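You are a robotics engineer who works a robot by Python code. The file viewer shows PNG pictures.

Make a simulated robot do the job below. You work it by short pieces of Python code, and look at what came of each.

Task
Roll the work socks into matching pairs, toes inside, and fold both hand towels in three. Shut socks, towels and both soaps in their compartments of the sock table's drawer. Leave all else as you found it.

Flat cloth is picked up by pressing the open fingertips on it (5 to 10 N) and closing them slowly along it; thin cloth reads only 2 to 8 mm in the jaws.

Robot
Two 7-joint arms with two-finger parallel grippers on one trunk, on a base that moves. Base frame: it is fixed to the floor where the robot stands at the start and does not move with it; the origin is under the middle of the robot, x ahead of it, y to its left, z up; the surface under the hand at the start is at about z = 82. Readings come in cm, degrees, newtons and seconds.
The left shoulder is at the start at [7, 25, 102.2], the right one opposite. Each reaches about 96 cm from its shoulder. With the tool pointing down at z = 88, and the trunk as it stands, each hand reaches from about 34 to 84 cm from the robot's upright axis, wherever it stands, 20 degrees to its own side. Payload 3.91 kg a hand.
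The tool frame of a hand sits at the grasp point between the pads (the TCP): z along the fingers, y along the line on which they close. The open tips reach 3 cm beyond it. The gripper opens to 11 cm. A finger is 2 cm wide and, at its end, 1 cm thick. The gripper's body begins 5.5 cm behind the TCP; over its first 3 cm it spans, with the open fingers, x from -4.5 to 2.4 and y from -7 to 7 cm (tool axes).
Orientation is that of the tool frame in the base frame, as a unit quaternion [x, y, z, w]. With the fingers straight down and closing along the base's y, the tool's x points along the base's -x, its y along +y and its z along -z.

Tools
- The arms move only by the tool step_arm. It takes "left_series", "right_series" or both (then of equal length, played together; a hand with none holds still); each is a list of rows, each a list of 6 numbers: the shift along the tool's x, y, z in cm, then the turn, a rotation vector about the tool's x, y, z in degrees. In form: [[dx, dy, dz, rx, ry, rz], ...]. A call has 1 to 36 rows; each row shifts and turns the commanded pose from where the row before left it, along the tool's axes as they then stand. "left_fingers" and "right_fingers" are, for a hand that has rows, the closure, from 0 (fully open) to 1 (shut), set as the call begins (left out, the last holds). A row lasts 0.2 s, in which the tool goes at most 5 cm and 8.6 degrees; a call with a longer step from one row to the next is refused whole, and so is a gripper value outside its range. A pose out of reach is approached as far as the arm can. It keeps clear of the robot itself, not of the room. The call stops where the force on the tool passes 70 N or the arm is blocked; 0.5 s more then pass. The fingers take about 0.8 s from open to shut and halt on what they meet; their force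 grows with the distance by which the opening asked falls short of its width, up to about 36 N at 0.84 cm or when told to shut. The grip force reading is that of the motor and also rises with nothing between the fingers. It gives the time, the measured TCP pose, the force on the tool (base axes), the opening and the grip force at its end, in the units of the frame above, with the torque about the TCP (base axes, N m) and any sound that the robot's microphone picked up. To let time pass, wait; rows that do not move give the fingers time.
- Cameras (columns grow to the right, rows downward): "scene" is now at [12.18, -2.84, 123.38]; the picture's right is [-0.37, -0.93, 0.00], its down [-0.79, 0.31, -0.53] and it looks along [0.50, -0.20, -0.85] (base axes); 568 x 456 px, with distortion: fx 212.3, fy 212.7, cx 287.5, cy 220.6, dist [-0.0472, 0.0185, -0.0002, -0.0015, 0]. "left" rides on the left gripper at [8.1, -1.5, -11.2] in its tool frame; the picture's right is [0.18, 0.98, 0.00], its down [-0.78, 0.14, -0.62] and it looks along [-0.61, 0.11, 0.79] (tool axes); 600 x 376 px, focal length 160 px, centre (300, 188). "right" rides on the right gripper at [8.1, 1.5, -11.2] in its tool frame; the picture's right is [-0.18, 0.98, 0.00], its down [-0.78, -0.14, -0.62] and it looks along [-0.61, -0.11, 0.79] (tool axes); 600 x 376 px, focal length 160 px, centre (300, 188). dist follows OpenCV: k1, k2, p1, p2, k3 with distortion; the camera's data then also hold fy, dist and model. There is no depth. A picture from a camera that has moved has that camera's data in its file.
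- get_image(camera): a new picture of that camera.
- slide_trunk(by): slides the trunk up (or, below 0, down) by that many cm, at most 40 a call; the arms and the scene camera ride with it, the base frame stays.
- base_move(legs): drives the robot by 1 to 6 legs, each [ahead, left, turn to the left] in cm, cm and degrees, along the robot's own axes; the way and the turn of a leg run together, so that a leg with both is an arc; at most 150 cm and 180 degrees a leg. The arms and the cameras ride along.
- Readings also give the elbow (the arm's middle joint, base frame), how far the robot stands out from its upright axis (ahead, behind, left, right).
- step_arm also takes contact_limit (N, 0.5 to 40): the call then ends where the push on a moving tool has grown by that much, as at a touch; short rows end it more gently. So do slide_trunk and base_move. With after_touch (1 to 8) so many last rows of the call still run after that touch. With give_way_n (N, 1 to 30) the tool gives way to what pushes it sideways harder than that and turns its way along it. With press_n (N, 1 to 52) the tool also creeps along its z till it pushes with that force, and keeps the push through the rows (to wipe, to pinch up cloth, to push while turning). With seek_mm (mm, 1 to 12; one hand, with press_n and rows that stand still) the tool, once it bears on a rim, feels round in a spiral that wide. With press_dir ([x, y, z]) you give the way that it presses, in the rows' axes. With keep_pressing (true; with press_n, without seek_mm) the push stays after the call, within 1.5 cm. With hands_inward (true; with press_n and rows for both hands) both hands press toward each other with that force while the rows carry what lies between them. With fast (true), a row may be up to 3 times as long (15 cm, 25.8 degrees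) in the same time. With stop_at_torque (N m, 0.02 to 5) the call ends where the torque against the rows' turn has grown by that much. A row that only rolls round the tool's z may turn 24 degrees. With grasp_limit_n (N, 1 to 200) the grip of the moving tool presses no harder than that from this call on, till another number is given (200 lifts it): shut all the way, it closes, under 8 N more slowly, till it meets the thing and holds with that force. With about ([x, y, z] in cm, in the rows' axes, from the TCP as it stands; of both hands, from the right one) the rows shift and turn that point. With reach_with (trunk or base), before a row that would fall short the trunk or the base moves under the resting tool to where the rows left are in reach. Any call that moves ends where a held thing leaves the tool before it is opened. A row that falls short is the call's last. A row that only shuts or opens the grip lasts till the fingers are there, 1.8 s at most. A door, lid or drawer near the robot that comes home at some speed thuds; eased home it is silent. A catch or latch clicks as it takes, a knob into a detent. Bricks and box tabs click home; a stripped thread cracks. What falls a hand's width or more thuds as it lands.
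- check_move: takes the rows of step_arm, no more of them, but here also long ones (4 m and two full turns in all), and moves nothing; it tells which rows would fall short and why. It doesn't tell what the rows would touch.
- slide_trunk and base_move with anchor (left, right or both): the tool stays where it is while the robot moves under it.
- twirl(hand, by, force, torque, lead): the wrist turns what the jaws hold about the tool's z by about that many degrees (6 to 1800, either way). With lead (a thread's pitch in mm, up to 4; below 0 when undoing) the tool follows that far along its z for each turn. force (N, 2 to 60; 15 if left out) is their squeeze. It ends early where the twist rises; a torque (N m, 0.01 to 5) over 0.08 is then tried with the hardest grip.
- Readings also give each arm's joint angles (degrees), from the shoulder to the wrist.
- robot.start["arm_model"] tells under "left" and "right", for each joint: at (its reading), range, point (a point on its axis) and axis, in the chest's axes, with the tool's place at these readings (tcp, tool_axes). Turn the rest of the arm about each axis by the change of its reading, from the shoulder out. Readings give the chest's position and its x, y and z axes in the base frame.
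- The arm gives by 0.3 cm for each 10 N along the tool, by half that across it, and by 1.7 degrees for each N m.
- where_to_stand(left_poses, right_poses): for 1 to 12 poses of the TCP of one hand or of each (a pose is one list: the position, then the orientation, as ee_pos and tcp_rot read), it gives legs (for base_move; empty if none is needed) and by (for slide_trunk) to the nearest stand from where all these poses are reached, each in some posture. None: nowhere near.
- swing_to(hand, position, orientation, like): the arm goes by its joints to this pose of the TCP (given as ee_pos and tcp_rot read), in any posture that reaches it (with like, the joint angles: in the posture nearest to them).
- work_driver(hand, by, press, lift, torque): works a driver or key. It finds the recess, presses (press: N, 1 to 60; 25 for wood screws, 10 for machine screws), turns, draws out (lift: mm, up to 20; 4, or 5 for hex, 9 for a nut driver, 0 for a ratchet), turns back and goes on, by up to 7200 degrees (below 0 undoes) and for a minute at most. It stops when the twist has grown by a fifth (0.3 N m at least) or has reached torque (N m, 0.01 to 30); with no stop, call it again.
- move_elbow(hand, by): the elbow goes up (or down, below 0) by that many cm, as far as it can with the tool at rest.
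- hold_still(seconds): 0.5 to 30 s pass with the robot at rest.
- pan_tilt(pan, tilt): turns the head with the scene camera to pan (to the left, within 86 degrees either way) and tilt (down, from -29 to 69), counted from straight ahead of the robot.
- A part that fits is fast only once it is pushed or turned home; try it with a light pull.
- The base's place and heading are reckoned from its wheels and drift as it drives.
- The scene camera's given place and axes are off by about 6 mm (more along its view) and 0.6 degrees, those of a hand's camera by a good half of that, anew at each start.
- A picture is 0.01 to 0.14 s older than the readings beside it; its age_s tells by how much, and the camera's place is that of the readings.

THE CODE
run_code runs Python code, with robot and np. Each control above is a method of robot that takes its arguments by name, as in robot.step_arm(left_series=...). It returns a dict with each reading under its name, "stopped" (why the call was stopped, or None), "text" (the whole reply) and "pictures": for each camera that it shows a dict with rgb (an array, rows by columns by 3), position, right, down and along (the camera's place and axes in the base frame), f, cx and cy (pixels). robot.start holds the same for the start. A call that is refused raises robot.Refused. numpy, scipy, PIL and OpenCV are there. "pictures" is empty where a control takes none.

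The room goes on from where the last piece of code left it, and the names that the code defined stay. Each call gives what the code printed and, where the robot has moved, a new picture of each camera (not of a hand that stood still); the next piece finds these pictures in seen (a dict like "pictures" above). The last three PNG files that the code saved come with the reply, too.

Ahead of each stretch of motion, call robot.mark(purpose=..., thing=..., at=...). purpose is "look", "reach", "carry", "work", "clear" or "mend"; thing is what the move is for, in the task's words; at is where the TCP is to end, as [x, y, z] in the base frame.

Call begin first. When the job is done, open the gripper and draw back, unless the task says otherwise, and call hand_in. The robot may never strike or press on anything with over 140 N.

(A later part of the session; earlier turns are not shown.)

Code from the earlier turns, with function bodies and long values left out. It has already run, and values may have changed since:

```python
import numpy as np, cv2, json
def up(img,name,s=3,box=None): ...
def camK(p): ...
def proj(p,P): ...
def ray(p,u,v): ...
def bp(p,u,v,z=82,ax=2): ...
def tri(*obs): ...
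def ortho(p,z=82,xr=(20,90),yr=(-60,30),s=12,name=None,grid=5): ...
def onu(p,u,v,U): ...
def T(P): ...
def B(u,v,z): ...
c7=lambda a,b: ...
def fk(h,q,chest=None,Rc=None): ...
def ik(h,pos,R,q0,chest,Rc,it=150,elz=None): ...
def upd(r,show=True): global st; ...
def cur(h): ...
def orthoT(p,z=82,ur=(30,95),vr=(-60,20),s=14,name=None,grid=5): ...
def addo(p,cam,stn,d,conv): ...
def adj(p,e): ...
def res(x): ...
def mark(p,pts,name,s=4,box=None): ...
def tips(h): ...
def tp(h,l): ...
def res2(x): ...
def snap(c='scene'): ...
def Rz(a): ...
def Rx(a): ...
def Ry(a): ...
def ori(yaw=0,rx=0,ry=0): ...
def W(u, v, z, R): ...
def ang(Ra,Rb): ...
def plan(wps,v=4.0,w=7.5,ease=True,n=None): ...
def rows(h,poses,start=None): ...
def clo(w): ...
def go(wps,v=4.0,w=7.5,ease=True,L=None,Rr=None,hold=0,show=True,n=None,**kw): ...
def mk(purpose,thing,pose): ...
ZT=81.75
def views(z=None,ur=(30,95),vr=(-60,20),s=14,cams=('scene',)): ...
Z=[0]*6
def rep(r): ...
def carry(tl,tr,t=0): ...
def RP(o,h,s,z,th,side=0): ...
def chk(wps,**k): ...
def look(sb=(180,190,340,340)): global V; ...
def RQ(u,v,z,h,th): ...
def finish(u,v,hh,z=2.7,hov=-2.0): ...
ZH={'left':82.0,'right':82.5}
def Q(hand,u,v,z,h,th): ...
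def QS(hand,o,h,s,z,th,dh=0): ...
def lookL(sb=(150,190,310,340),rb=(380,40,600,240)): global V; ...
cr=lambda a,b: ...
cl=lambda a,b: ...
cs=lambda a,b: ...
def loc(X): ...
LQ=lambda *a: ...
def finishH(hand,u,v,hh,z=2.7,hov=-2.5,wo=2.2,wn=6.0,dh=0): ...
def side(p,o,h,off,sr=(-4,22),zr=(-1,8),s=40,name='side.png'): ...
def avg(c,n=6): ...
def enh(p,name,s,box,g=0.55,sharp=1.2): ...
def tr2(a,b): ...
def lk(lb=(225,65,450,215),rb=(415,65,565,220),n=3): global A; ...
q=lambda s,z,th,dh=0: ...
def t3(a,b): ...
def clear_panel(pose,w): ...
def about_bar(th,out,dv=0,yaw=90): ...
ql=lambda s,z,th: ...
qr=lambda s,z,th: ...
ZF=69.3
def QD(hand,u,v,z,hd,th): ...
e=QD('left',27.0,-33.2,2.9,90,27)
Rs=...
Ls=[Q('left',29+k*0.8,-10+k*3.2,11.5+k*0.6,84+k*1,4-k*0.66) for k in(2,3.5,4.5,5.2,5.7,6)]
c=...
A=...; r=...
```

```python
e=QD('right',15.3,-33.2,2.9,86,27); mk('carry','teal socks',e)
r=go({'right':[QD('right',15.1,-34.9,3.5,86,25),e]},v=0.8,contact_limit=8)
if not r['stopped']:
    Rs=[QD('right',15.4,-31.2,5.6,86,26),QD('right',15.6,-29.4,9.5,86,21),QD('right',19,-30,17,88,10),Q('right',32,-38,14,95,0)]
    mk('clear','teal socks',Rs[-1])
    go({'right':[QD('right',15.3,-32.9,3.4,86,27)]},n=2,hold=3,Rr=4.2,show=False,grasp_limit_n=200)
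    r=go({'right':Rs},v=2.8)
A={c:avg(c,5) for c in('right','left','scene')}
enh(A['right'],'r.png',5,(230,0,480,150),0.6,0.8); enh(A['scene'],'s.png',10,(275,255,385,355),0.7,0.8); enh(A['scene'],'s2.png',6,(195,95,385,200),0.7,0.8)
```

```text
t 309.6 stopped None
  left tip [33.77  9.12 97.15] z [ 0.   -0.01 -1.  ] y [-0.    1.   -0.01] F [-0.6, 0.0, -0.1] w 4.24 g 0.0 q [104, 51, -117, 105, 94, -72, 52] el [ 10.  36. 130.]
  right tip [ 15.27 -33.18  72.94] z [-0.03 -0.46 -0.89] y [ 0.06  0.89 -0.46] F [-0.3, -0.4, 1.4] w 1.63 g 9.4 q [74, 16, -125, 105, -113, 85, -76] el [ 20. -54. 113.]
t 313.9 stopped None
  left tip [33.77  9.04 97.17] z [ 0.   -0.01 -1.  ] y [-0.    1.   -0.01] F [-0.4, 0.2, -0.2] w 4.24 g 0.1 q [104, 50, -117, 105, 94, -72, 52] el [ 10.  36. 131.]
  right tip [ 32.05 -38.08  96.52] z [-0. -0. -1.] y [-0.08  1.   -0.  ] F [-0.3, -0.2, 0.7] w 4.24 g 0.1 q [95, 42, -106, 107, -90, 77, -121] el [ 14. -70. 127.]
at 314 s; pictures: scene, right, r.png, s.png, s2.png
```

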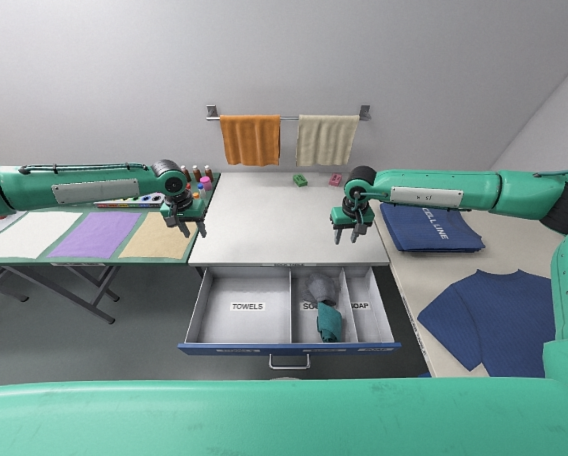

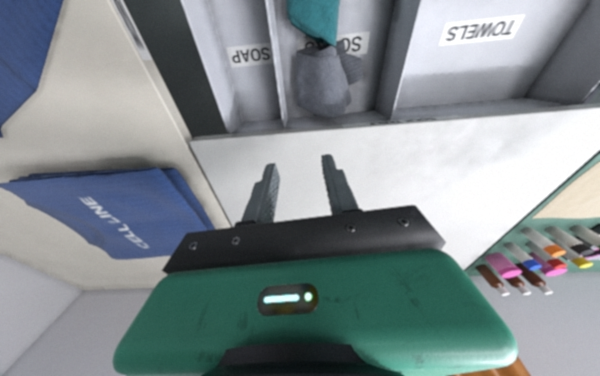

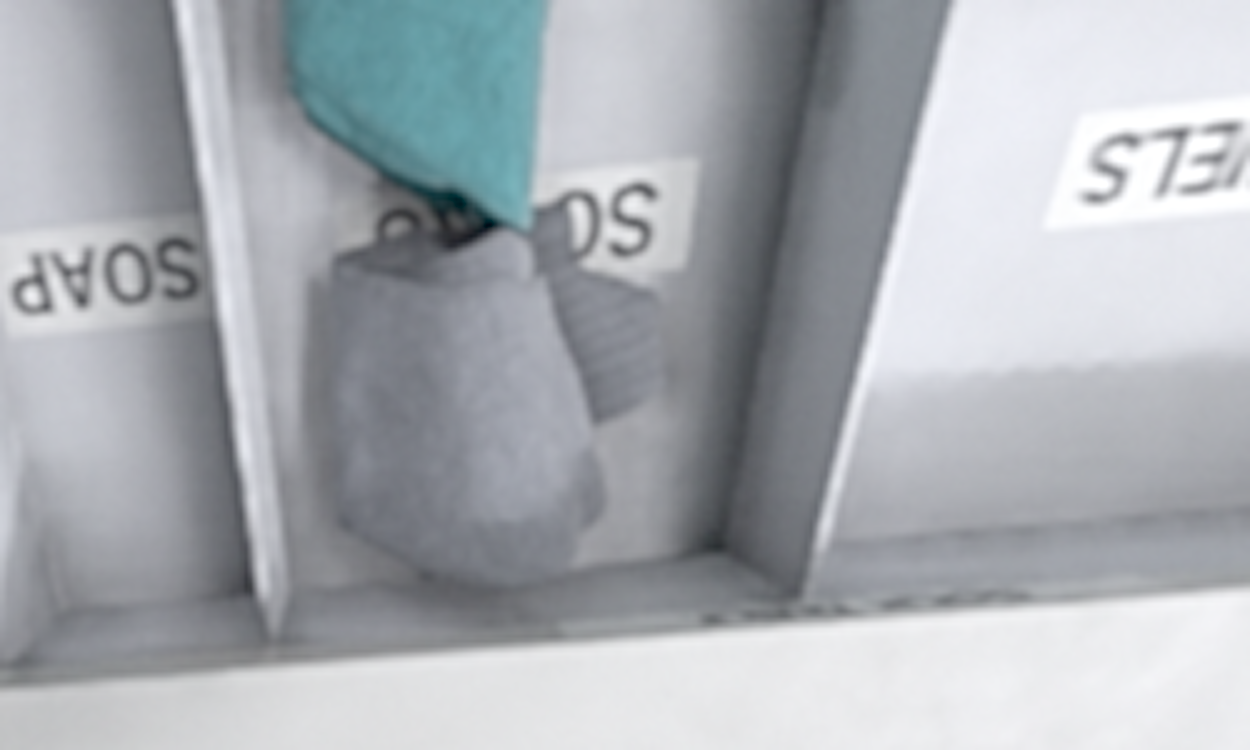

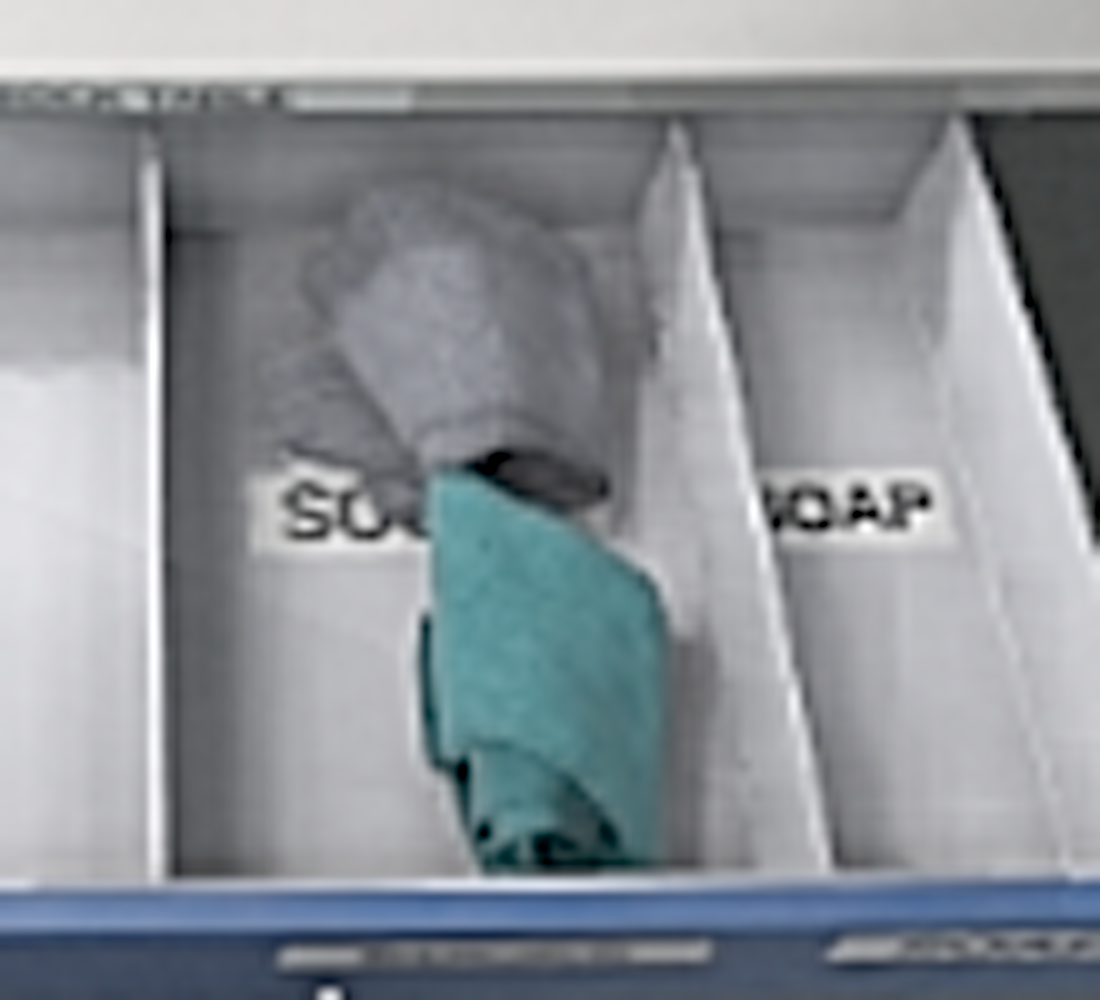

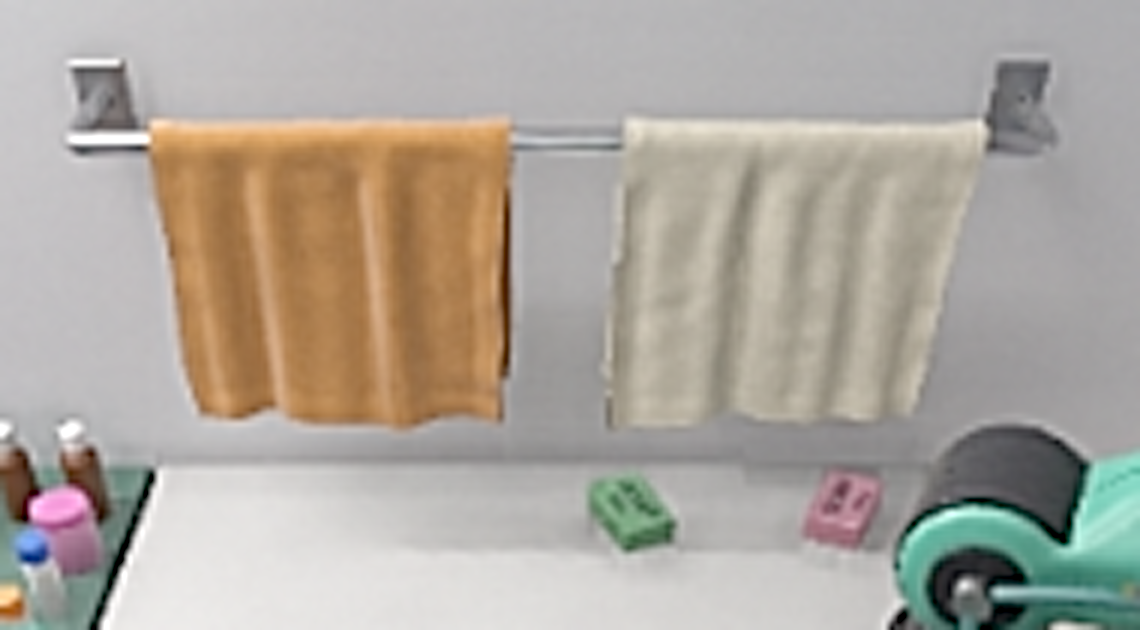

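```python
def camfrom(pose,hand):
    p,R=pose; sg=1 if hand=='left' else -1
    return dict(position=p+R@np.array([8.1,-1.5*sg,-11.2]),right=R@np.array([0.18*sg,0.98,0]),down=R@np.array([-0.78,0.14*sg,-0.62]),along=R@np.array([-0.61,0.11*sg,0.79]),f=160,cx=300,cy=188)
cm=camfrom(W(40.07,1.69,83.19,ori(8-90,-4.3)),'left'); c0=T(cm['position'])
for px in[(166,86),(175,131),(0,103),(0,135),(0,215)]:
    d=T(cm['along']+cm['right']*(px[0]-300)/160+cm['down']*(px[1]-188)/160)
    print(px,[(c0+d*(v-c0[1])/d[1]).round(1).tolist() for v in(-12,-19,-26)])
A1=dict(A)
enh(A['left'],'l.png',5,(0,220,260,376),0.7,0.5); orthoT(A['scene'],ZT+3,(70,98),(-58,-16),24,'o1.png',2)
enh(A['scene'],'s.png',12,(160,155,225,215),0.7,0.6)
```

```text
(166, 86) [[-3.1, -12.0, 23.5], [-16.1, -19.0, -0.7], [-29.0, -26.0, -24.9]]
(175, 131) [[15.0, -12.0, 56.5], [8.0, -19.0, 43.1], [1.0, -26.0, 29.7]]
(0, 103) [[-8.8, -12.0, 62.4], [-23.6, -19.0, 50.9], [-38.4, -26.0, 39.5]]
(0, 135) [[-0.4, -12.0, 71.1], [-12.4, -19.0, 62.5], [-24.5, -26.0, 53.9]]
(0, 215) [[12.0, -12.0, 83.9], [4.0, -19.0, 79.5], [-3.9, -26.0, 75.1]]
at 314 s; pictures: l.png, o1.png, s.png
```

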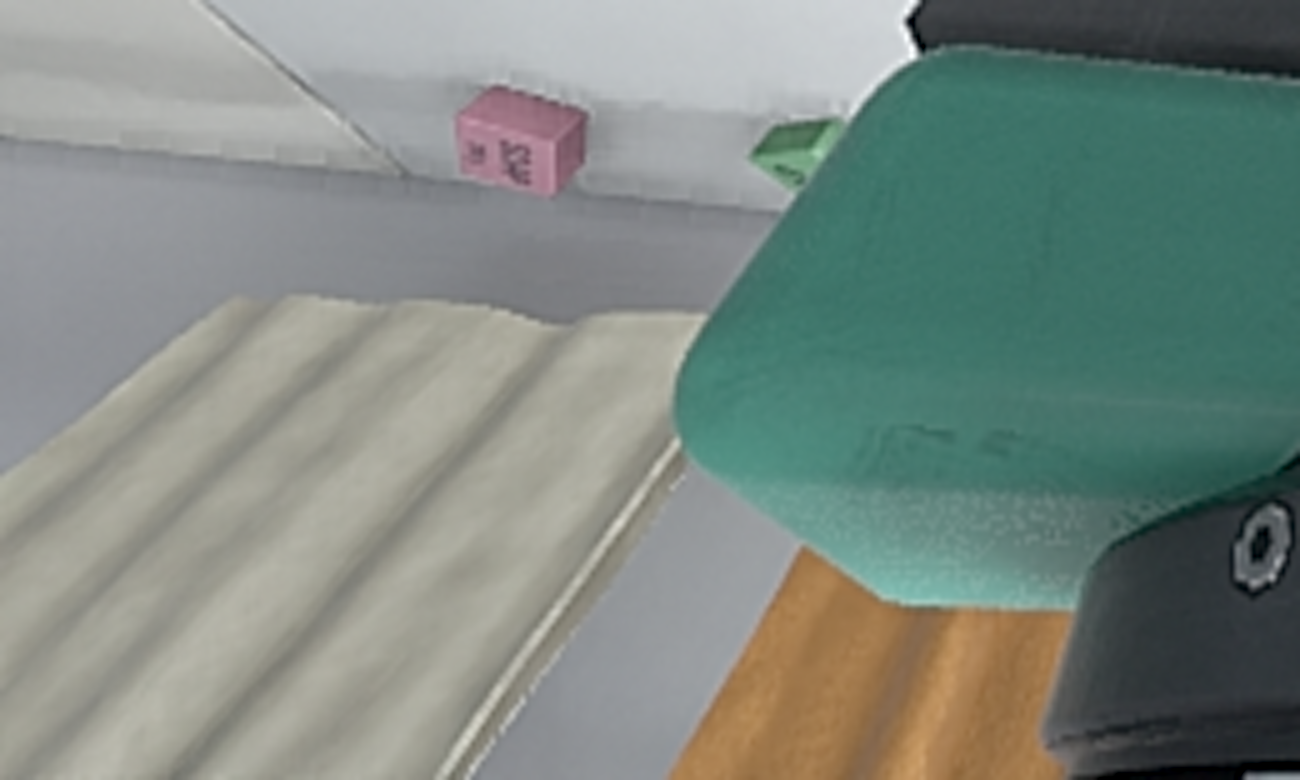

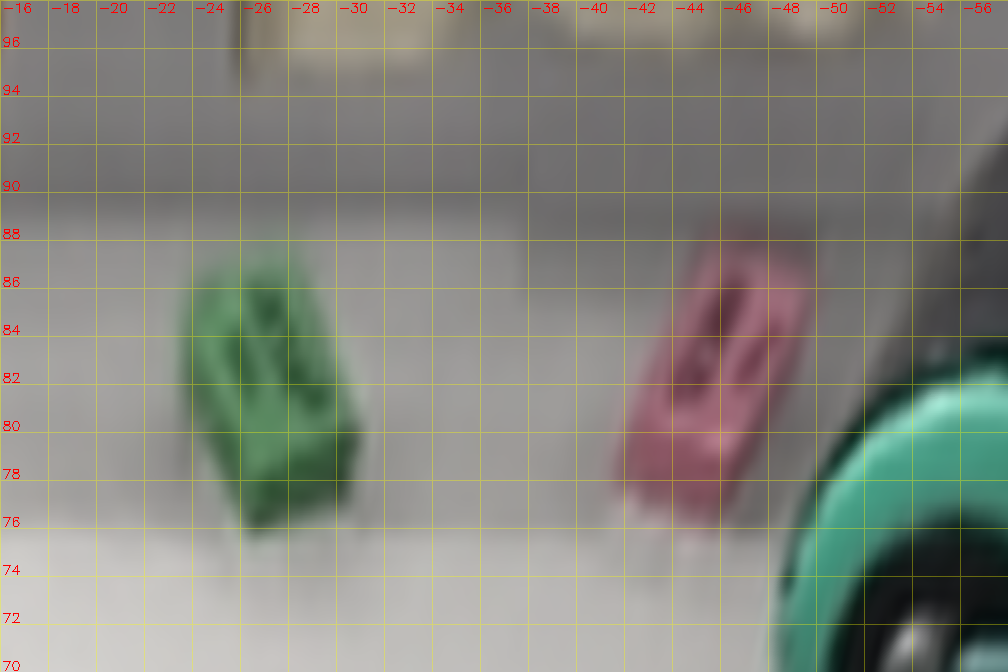

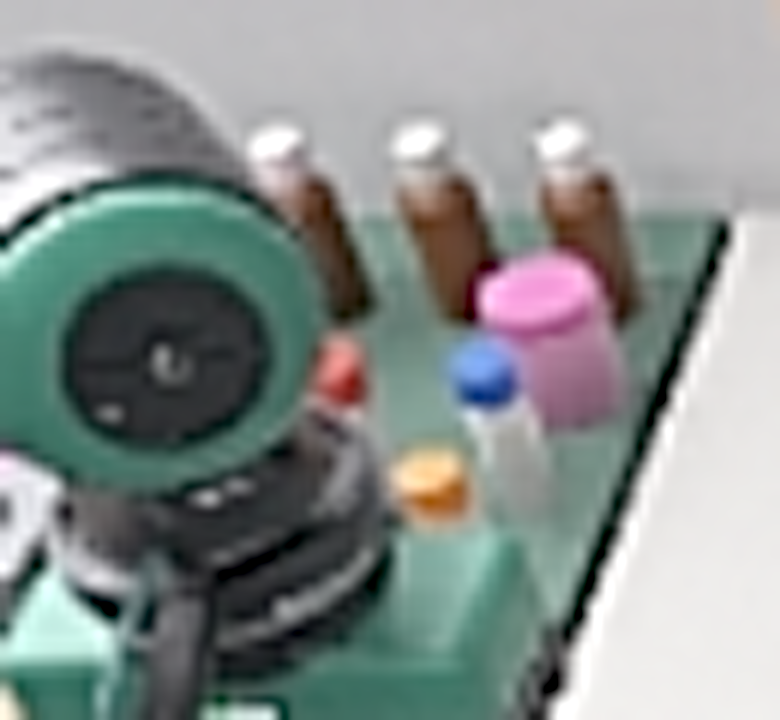

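```python
robot.mark(purpose='reach',thing='pink soap',at=np.round(B(52,-38,99.5),1).tolist())
r=upd(robot.base_move(legs=[[20,0,0]])); print(r['robot x, y, heading'], T(np.r_[r['robot x, y, heading'][:2],0]))
A={c:avg(c,5) for c in('right','left','scene')}
orthoT(A['scene'],ZT,(25,100),(-65,25),12,'o2.png',5)
enh(A['scene'],'s.png',6,(180,95,410,225),0.7,0.8); enh(A['left'],'l.png',3,(0,100,600,376),0.7,0.5)
```

```text
t 315.8 stopped None
  left tip [53.04  9.14 97.35] z [ 0.01 -0.   -1.  ] y [-0.  1. -0.] F [-0.6, -0.1, -0.1] w 4.24 g 0.1 q [104, 51, -117, 105, 94, -72, 52] el [ 29.  36. 131.]
  right tip [ 51.33 -38.09  96.64] z [ 0. -0. -1.] y [-0.08  1.   -0.  ] F [0.0, 0.2, 0.6] w 4.24 g 0.1 q [95, 42, -106, 107, -90, 77, -120] el [ 34. -70. 127.]
[-2.49, -19.42, 5.2] [ -4.2064695  -19.12177069   0.        ]
at 316 s; pictures: scene, right, left, o2.png, s.png, l.png
```

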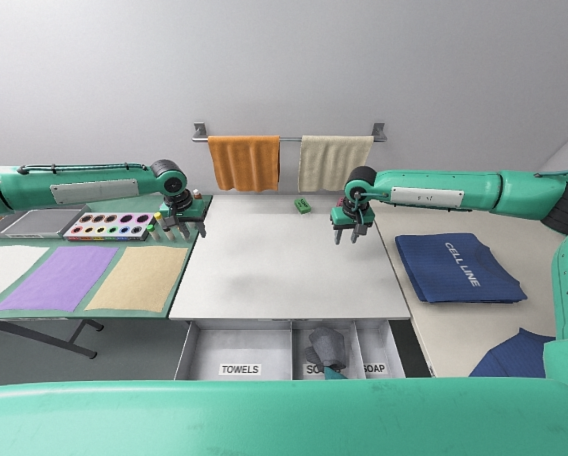

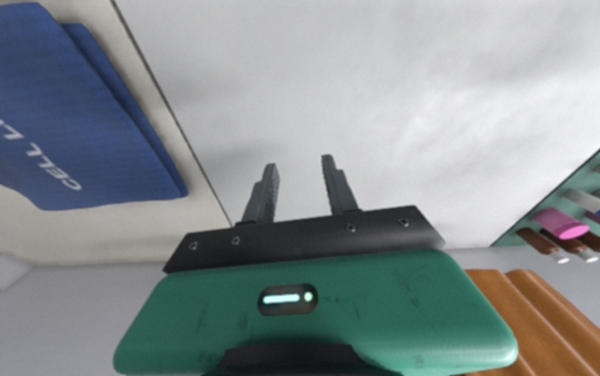

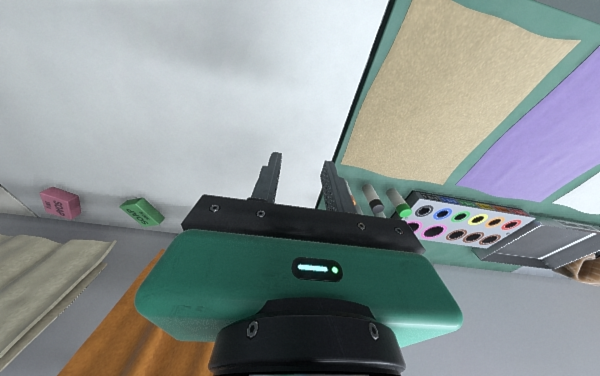

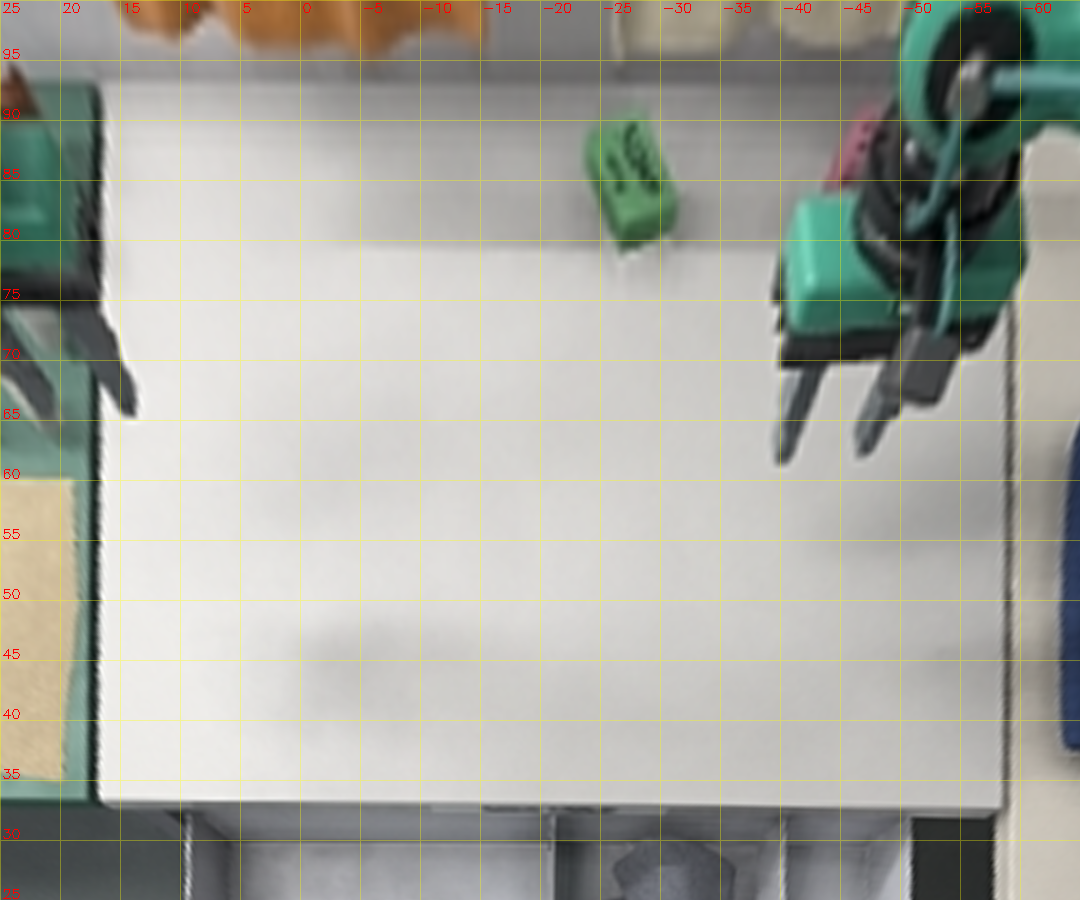

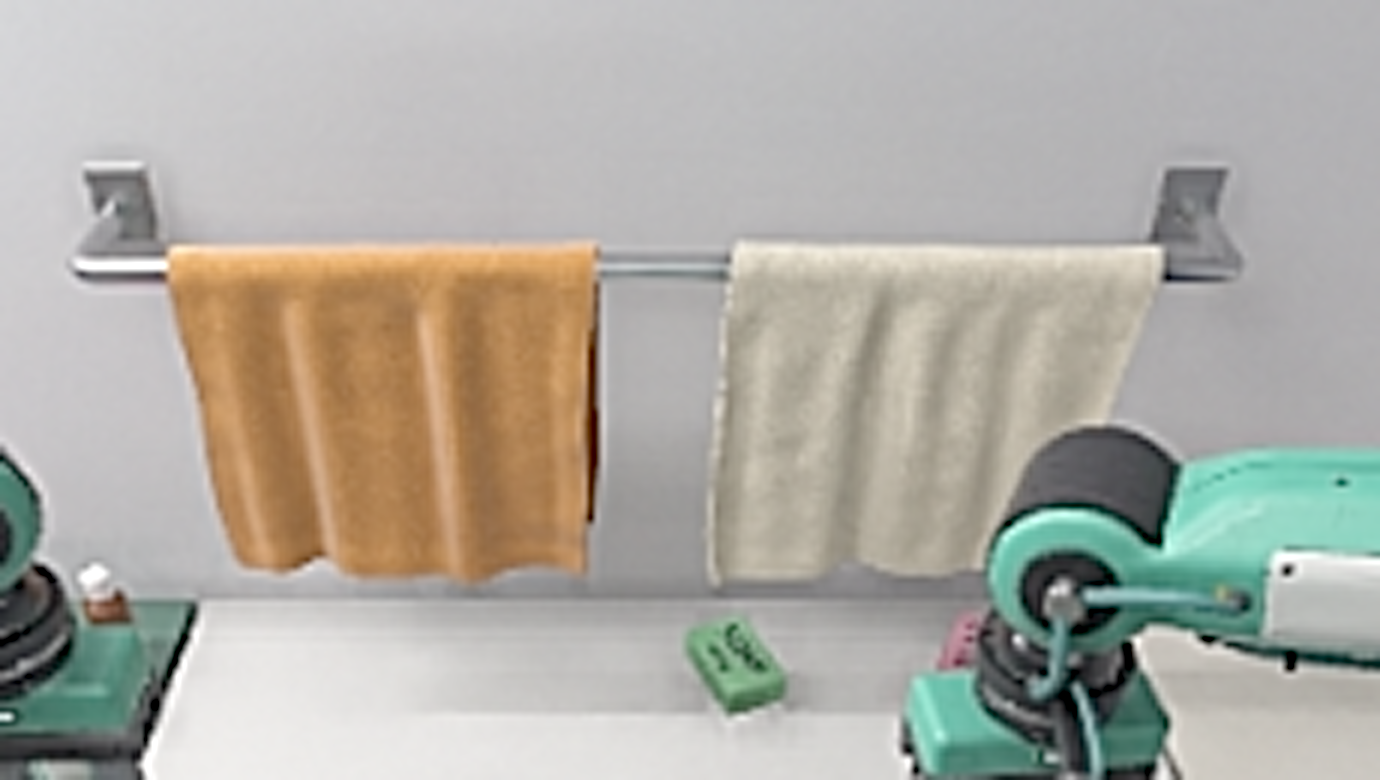

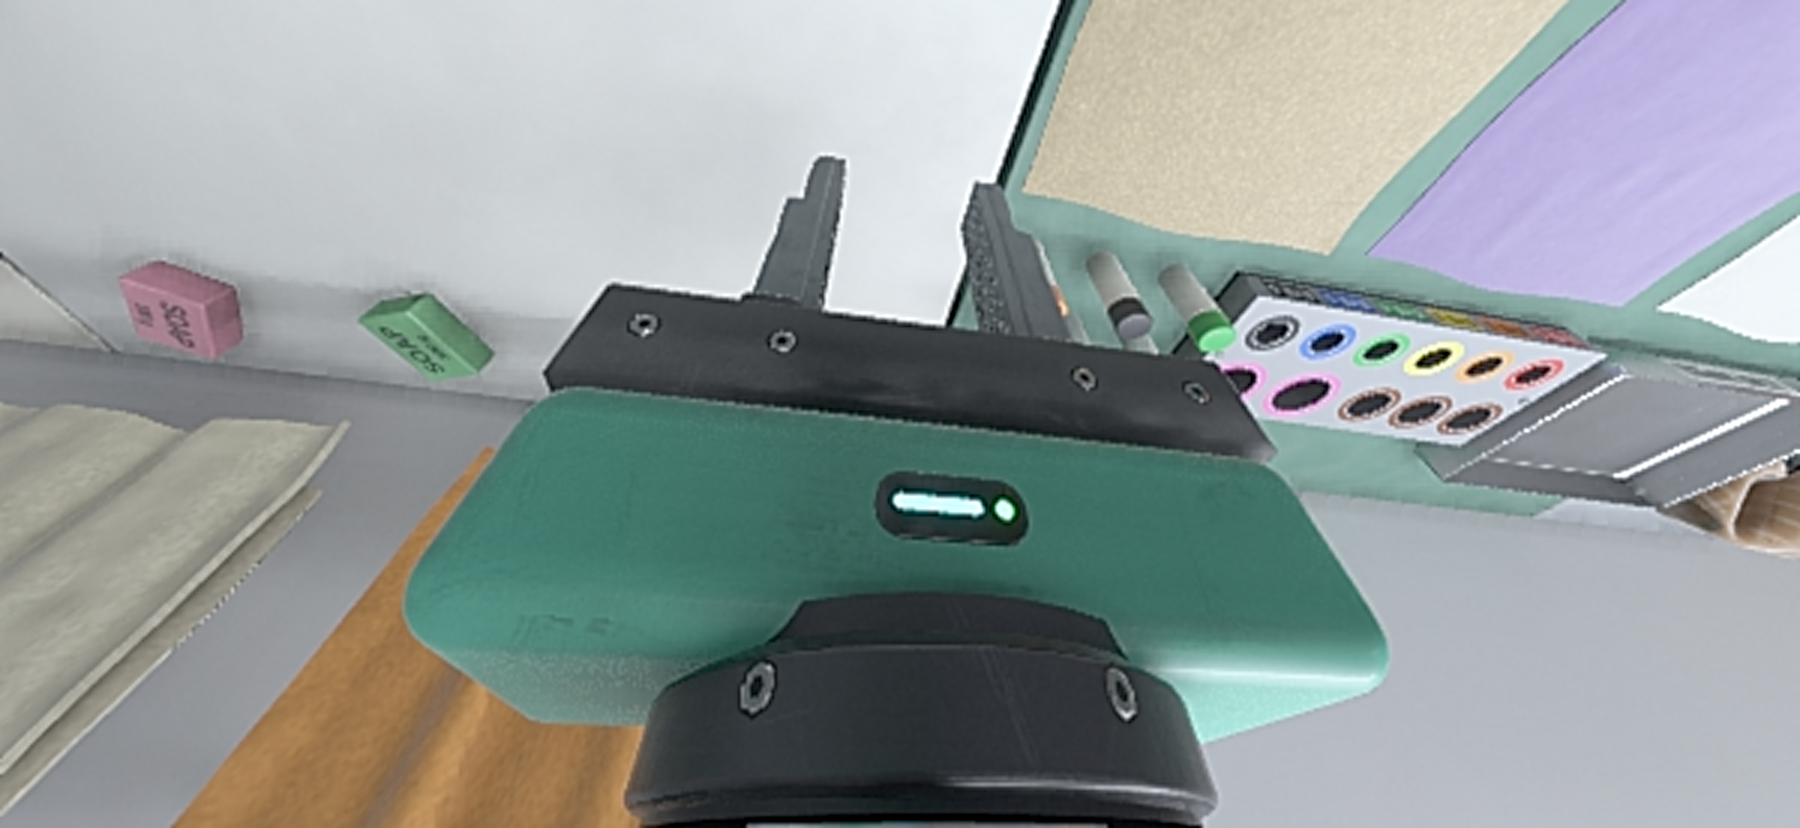

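```python
S_=lambda x,y:(A['scene'],180+x/6-.5,95+y/6-.5)
L_=lambda x,y:(A['left'],x/3-.5,100+y/3-.5)
S1=lambda x,y:(A1['scene'],195+x/6-.5,95+y/6-.5)
def tt(*a): x=tri(*a); return T(x[0]).round(1),np.round(x[1],2)
print('beige front L',tt(S_(715,585),L_(348,423)))
print('beige rear L',tt(S_(708,528),L_(320,490)))
print('orange front R',tt(S_(585,571),L_(488,448)))
print('green top near-left',tt(S_(728,693),L_(410,308)),'near-right',tt(S_(783,673),L_(361,322)),'far-left',tt(S_(686,630),L_(477,372)),'far-right',tt(S_(738,616),L_(423,380)), 'bottom near-left',tt(S_(730,713),L_(430,294)))
for nme,P in[('pink',[(120,277),(196,303),(214,361),(139,336)]),('green',[(410,308),(361,322),(423,380),(477,372)])]:
    X=np.array([T(bp(*L_(*p),ZT+2.8)) for p in P]); print(nme,X[:,:2].round(1).tolist(),X.mean(0).round(1))
print('orange front L',tt(S_(240,566),S1(198,413)),[T(onu(*S_(240,566),U)).round(1).tolist() for U in(82,84,86)])
for nme,p in[('orange top L',(168,252)),('orange top R',(598,252)),('beige top L',(735,250)),('beige top R',(1162,250)),('orange rear R',(595,520)),('rail',(660,268))]:
    print(nme,[T(onu(*S_(*p),U)).round(1).tolist() for U in(84,86)])
print('beige front R',[T(onu(*S1(915,415),U)).round(1).tolist() for U in(82,84,86)])
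print('rail L end',tt(S_(75,265),S1(70,140)),'rail R end',tt(S_(1240,270),S1(1055,140)))
```

```text
beige front L (array([ 81.3, -25.4,  92.3]), array([0.14, 0.14]))
beige rear L (array([ 83. , -24.8,  96. ]), array([0.05, 0.05]))
orange front R (array([ 82. , -16.1,  92.8]), array([0.25, 0.25]))
green top near-left (array([ 78.6, -26.6,  83.9]), array([0.39, 0.39])) near-right (array([ 80.6, -30.8,  84.2]), array([0.31, 0.31])) far-left (array([ 85.6, -23.7,  84.2]), array([0.31, 0.31])) far-right (array([ 86.4, -27.7,  85.1]), array([0.26, 0.26])) bottom near-left (array([ 79. , -26.8,  81.6]), array([0.27, 0.27]))
pink [[77.8, -45.2], [79.8, -41.6], [87.3, -44.9], [84.9, -48.8]] [ 82.4 -45.1  84.6]
green [[77.2, -25.5], [79.7, -30.0], [86.7, -28.2], [84.6, -23.1]] [ 82.  -26.7  84.6]
orange front L (array([79.5,  7.5, 95.7]), array([0.12, 0.12])) [[82.0, 8.3, 93.7], [84.0, 9.1, 92.2], [86.0, 9.9, 90.7]]
orange top L [[84.0, 8.3, 115.6], [86.0, 9.0, 114.8]]
orange top R [[84.0, -17.5, 115.5], [86.0, -17.4, 114.6]]
beige top L [[84.0, -25.7, 115.6], [86.0, -25.9, 114.7]]
beige top R [[84.0, -51.7, 115.8], [86.0, -52.5, 115.0]]
orange rear R [[84.0, -16.8, 96.1], [86.0, -16.8, 94.7]]
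rail [[84.0, -21.2, 114.5], [86.0, -21.3, 113.6]]
beige front R [[82.0, -50.2, 94.0], [84.0, -50.9, 92.8], [86.0, -51.5, 91.6]]
rail L end (array([ 81.7,  13.1, 115.9]), array([0.05, 0.05])) rail R end (array([ 79.9, -54.9, 116.6]), array([0.08, 0.08]))
at 316 s; pictures: none, as the robot has not moved
```

```python
def SP(c,yaw,back,tilt=37,z=1.0,s=-0.4):
    R=ori(yaw,0,-tilt); p,_=W(c[0]+s*np.cos(np.radians(yaw)),c[1]+s*np.sin(np.radians(yaw)),ZH['right']+z,R); return (p-back*R[:,2],R)
cp=(82.6,-45.3); yp=-25
Rs=[W(68,-40,91,ori(-12,0,-24)),SP(cp,yp,5.5)]
c=chk({'right':Rs+[SP(cp,yp,0)]},v=4)
if 'every row' in c['text']:
    mk('reach','pink soap',SP(cp,yp,0))
    r=go({'right':Rs},v=4,Rr=7.2)
    A={c:avg(c,4) for c in('right','scene')}
    orthoT(A['right'],ZT+2.7,(72,94),(-56,-20),28,'o1.png',2)
```

```text
10 rows: every row is in reach
t 317.7 stopped None
  left tip [53.31  9.2  97.24] z [ 0. -0. -1.] y [-0.  1. -0.] F [0.0, 0.2, 0.2] w 4.24 g 0.1 q [104, 51, -117, 105, 95, -72, 52] el [ 29.  36. 131.]
  right tip [ 79.52 -43.64  87.67] z [ 0.54 -0.25 -0.8 ] y [0.42 0.91 0.  ] F [-0.5, -0.1, 0.1] w 7.24 g 0.1 q [83, 24, -110, 65, -126, 57, -95] el [ 40. -59. 120.]
at 318 s; pictures: scene, right, o1.png
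```

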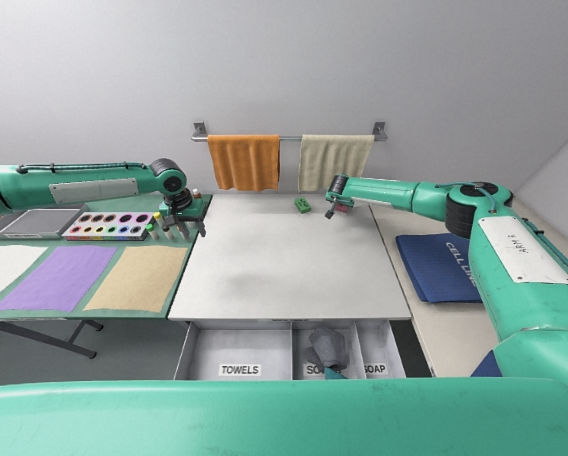

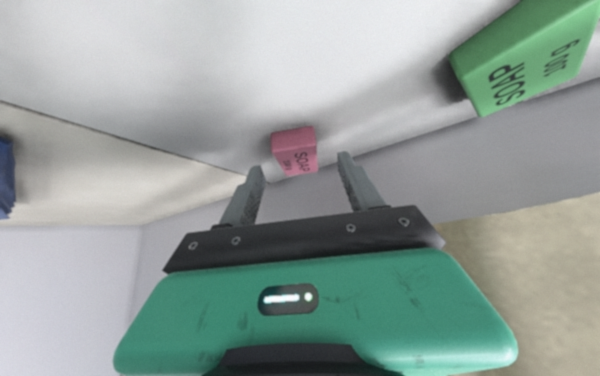

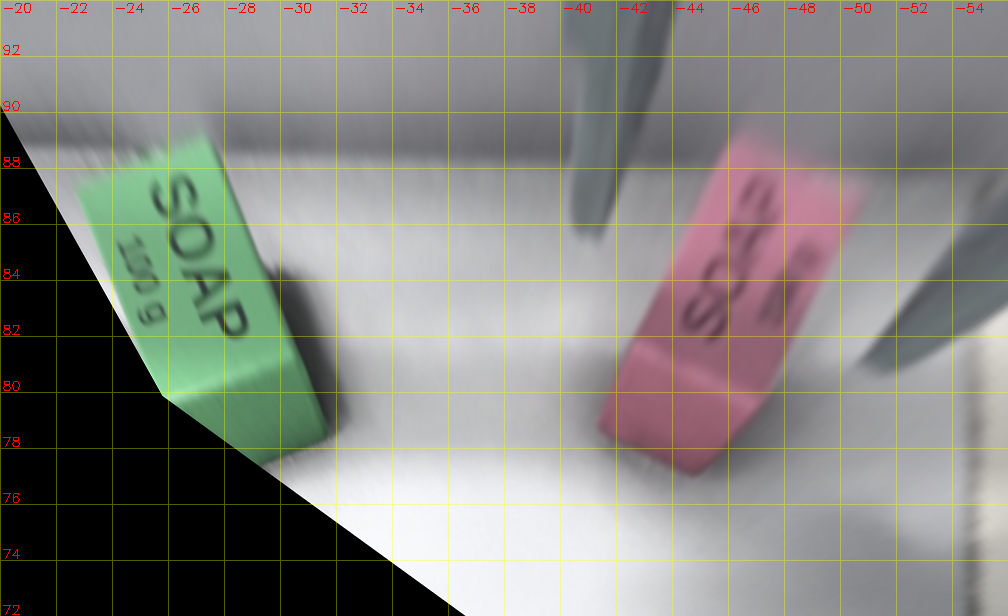

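```python
cp=(83.3,-45.7); yp=-25
g=SP(cp,yp,0,z=1.1,s=-0.4); mk('reach','pink soap',g)
r=go({'right':[g]},v=2,Rr=6.6)
r=upd(robot.step_arm(right_series=[Z],right_fingers=1.0,grasp_limit_n=9))
A={c:avg(c,2) for c in('right',)}; enh(A['right'],'r.png',4,(170,80,470,260),0.6,0.8)
```

```text
t 319.0 stopped None
  left tip [53.29  9.2  97.25] z [ 0. -0. -1.] y [-0.  1. -0.] F [0.0, 0.0, 0.1] w 4.24 g 0.0 q [104, 51, -117, 105, 95, -72, 52] el [ 29.  36. 131.]
  right tip [ 82.91 -45.57  83.6 ] z [ 0.55 -0.25 -0.8 ] y [0.42 0.91 0.  ] F [0.0, 0.2, 0.2] w 6.63 g 0.1 q [79, 20, -109, 50, -124, 50, -102] el [ 40. -56. 117.]
t 320.6 stopped None
  left tip [53.29  9.2  97.25] z [ 0. -0. -1.] y [-0.  1. -0.] F [0.0, 0.0, 0.0] w 4.24 g 0.0 q [104, 51, -117, 105, 95, -72, 52] el [ 29.  36. 131.]
  right tip [ 82.94 -45.6   83.61] z [ 0.55 -0.26 -0.79] y [ 0.42  0.91 -0.  ] F [-0.6, -0.1, 0.5] w 5.0 g 10.0 q [79, 19, -109, 50, -124, 50, -102] el [ 40. -56. 117.]
at 321 s; pictures: scene, right, r.png
```

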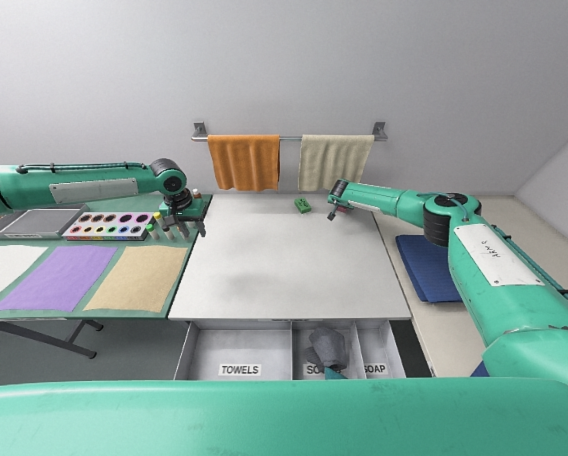

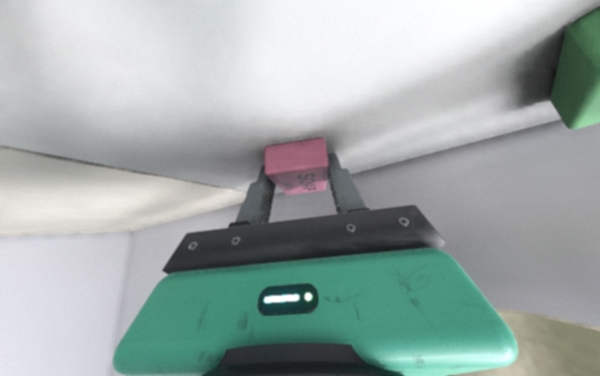

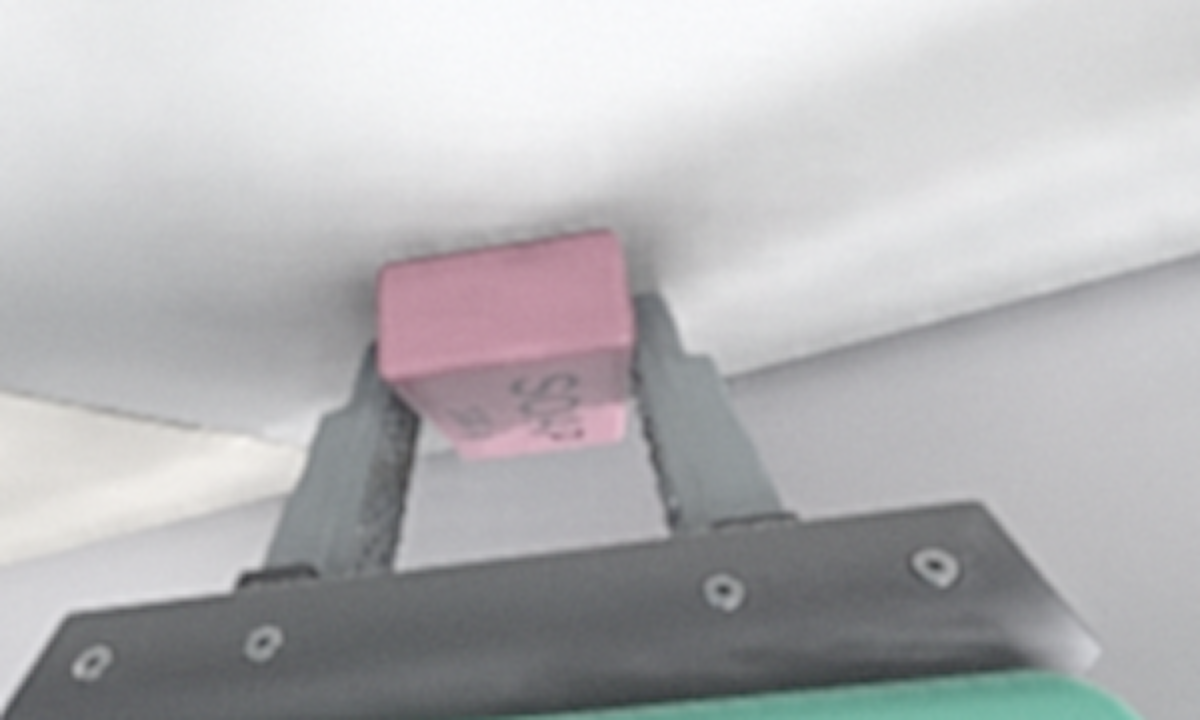

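```python
def soap_in(c,yaw,uu,name):
    VS=-47.2; Rv=ori(0,0,-10); zf=ZF+0.75
    Rs=[SP(c,yaw,4.0,z=1.1),W(68,c[1]*0.6-47*0.4,90,ori(yaw*0.6,0,-28)),W(45,-46.5,91,ori(0,0,-15)),W(uu+4 if uu<24 else uu+1,VS,87.5,Rv),W(uu,VS,81,Rv),W(uu,VS,zf+4.2,Rv)]
    cc=chk({'right':Rs+[W(uu,VS,zf+0.5,Rv)]},v=4.5)
    if 'every row' not in cc['text']: return
    mk('carry',name,W(uu,VS,zf+1,Rv))
    r=go({'right':Rs},v=4.5)
    if r['stopped']: return r
    return go({'right':[W(uu,VS,zf+0.7,Rv)]},v=0.5,contact_limit=8)
r=soap_in(cp,yp,18.5,'pink soap')
A={c:avg(c,2) for c in('right','scene')}; enh(A['right'],'r.png',4,(150,60,470,260),0.6,0.8)
```

```text
21 rows: right hand would fall short: row 14, 15, 16 (row 14: joint 4 at its end (1 is at the shoulder); short by 3.1 cm and 1.0 degrees; another posture of the arm reaches the last pose; with reach_with the robot looks for a place from which the rows are in reach)
at 321 s; pictures: scene, r.png
```

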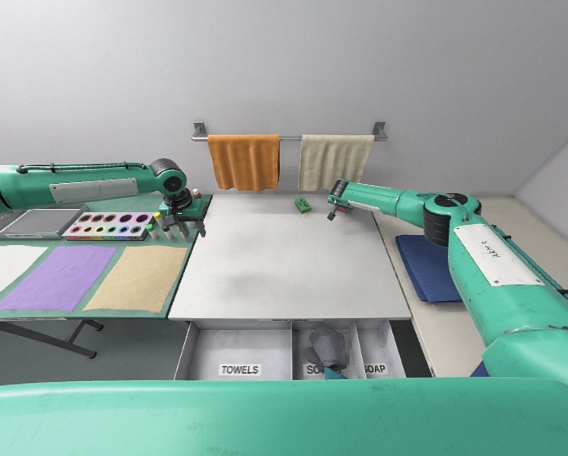

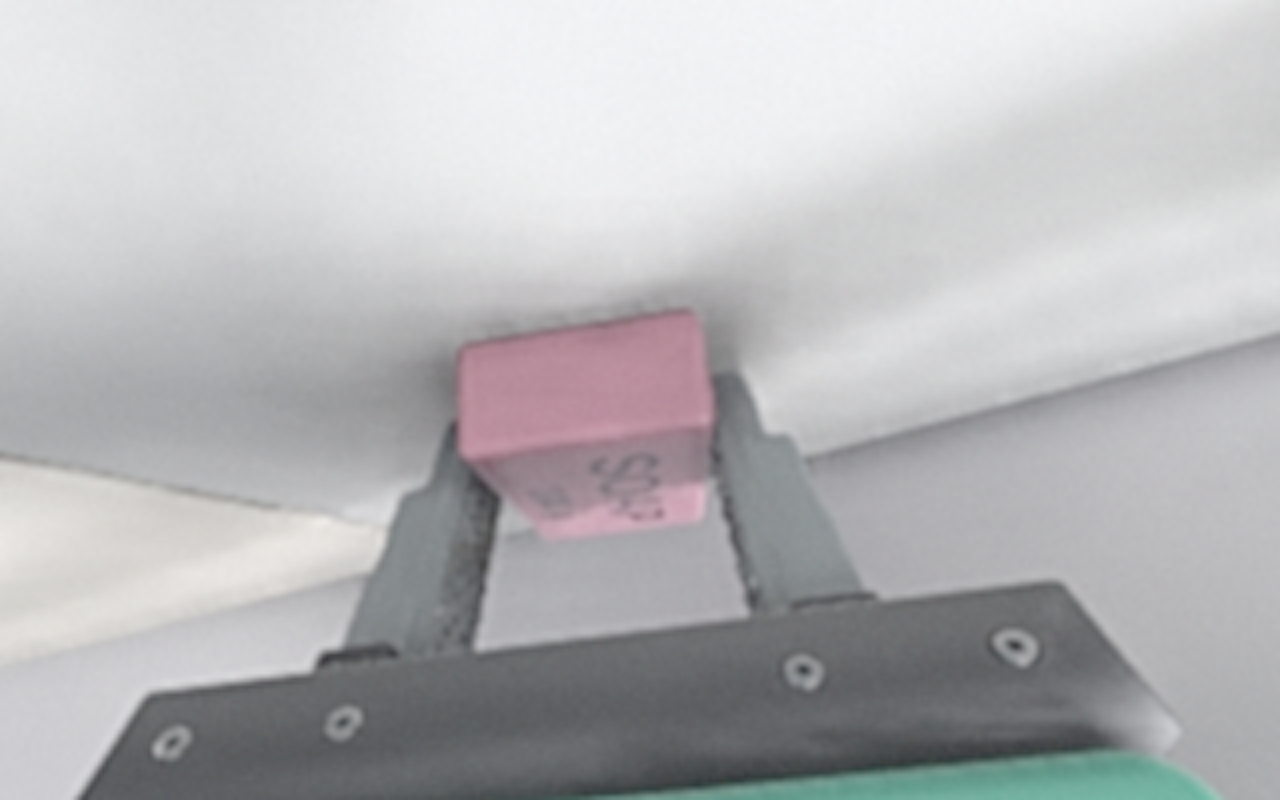

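```python
def soap_in(c,yaw,uu,name):
    VS=-47.2; Rv=ori(0,0,-10); zf=ZF+0.75
    Rs=[SP(c,yaw,4.0,z=1.1),W(68,c[1]*0.6-47*0.4,90,ori(yaw*0.6,0,-28)),W(45,-46.5,90.5,ori(0,0,-12)),W(31,VS,87.8,ori(0,0,-4)),W(min(uu+6,27),VS,81.5,ori(0,0,-5)),W(min(uu+1.5,27.3),VS,77,Rv),W(uu,VS,zf+4.2,Rv)]
    cc=chk({'right':Rs+[W(uu,VS,zf+0.5,Rv)]},v=4.5)
    if 'every row' not in cc['text']: return
    mk('carry',name,W(uu,VS,zf+1,Rv))
    r=go({'right':Rs},v=4.5)
    if r['stopped']: return r
    return go({'right':[W(uu,VS,zf+0.7,Rv)]},v=0.5,contact_limit=8)
r=soap_in(cp,yp,19.0,'pink soap')
A={c:avg(c,2) for c in('right','scene')}; enh(A['right'],'r.png',4,(150,60,470,260),0.6,0.8)
```

```text
20 rows: right hand would fall short: row 18, 20 (row 18: joint 5 at its end (1 is at the shoulder); short by 0.8 cm and 0.0 degrees; another posture of the arm reaches the last pose; with reach_with the robot looks for a place from which the rows are in reach)
at 321 s; pictures: scene, r.png
```

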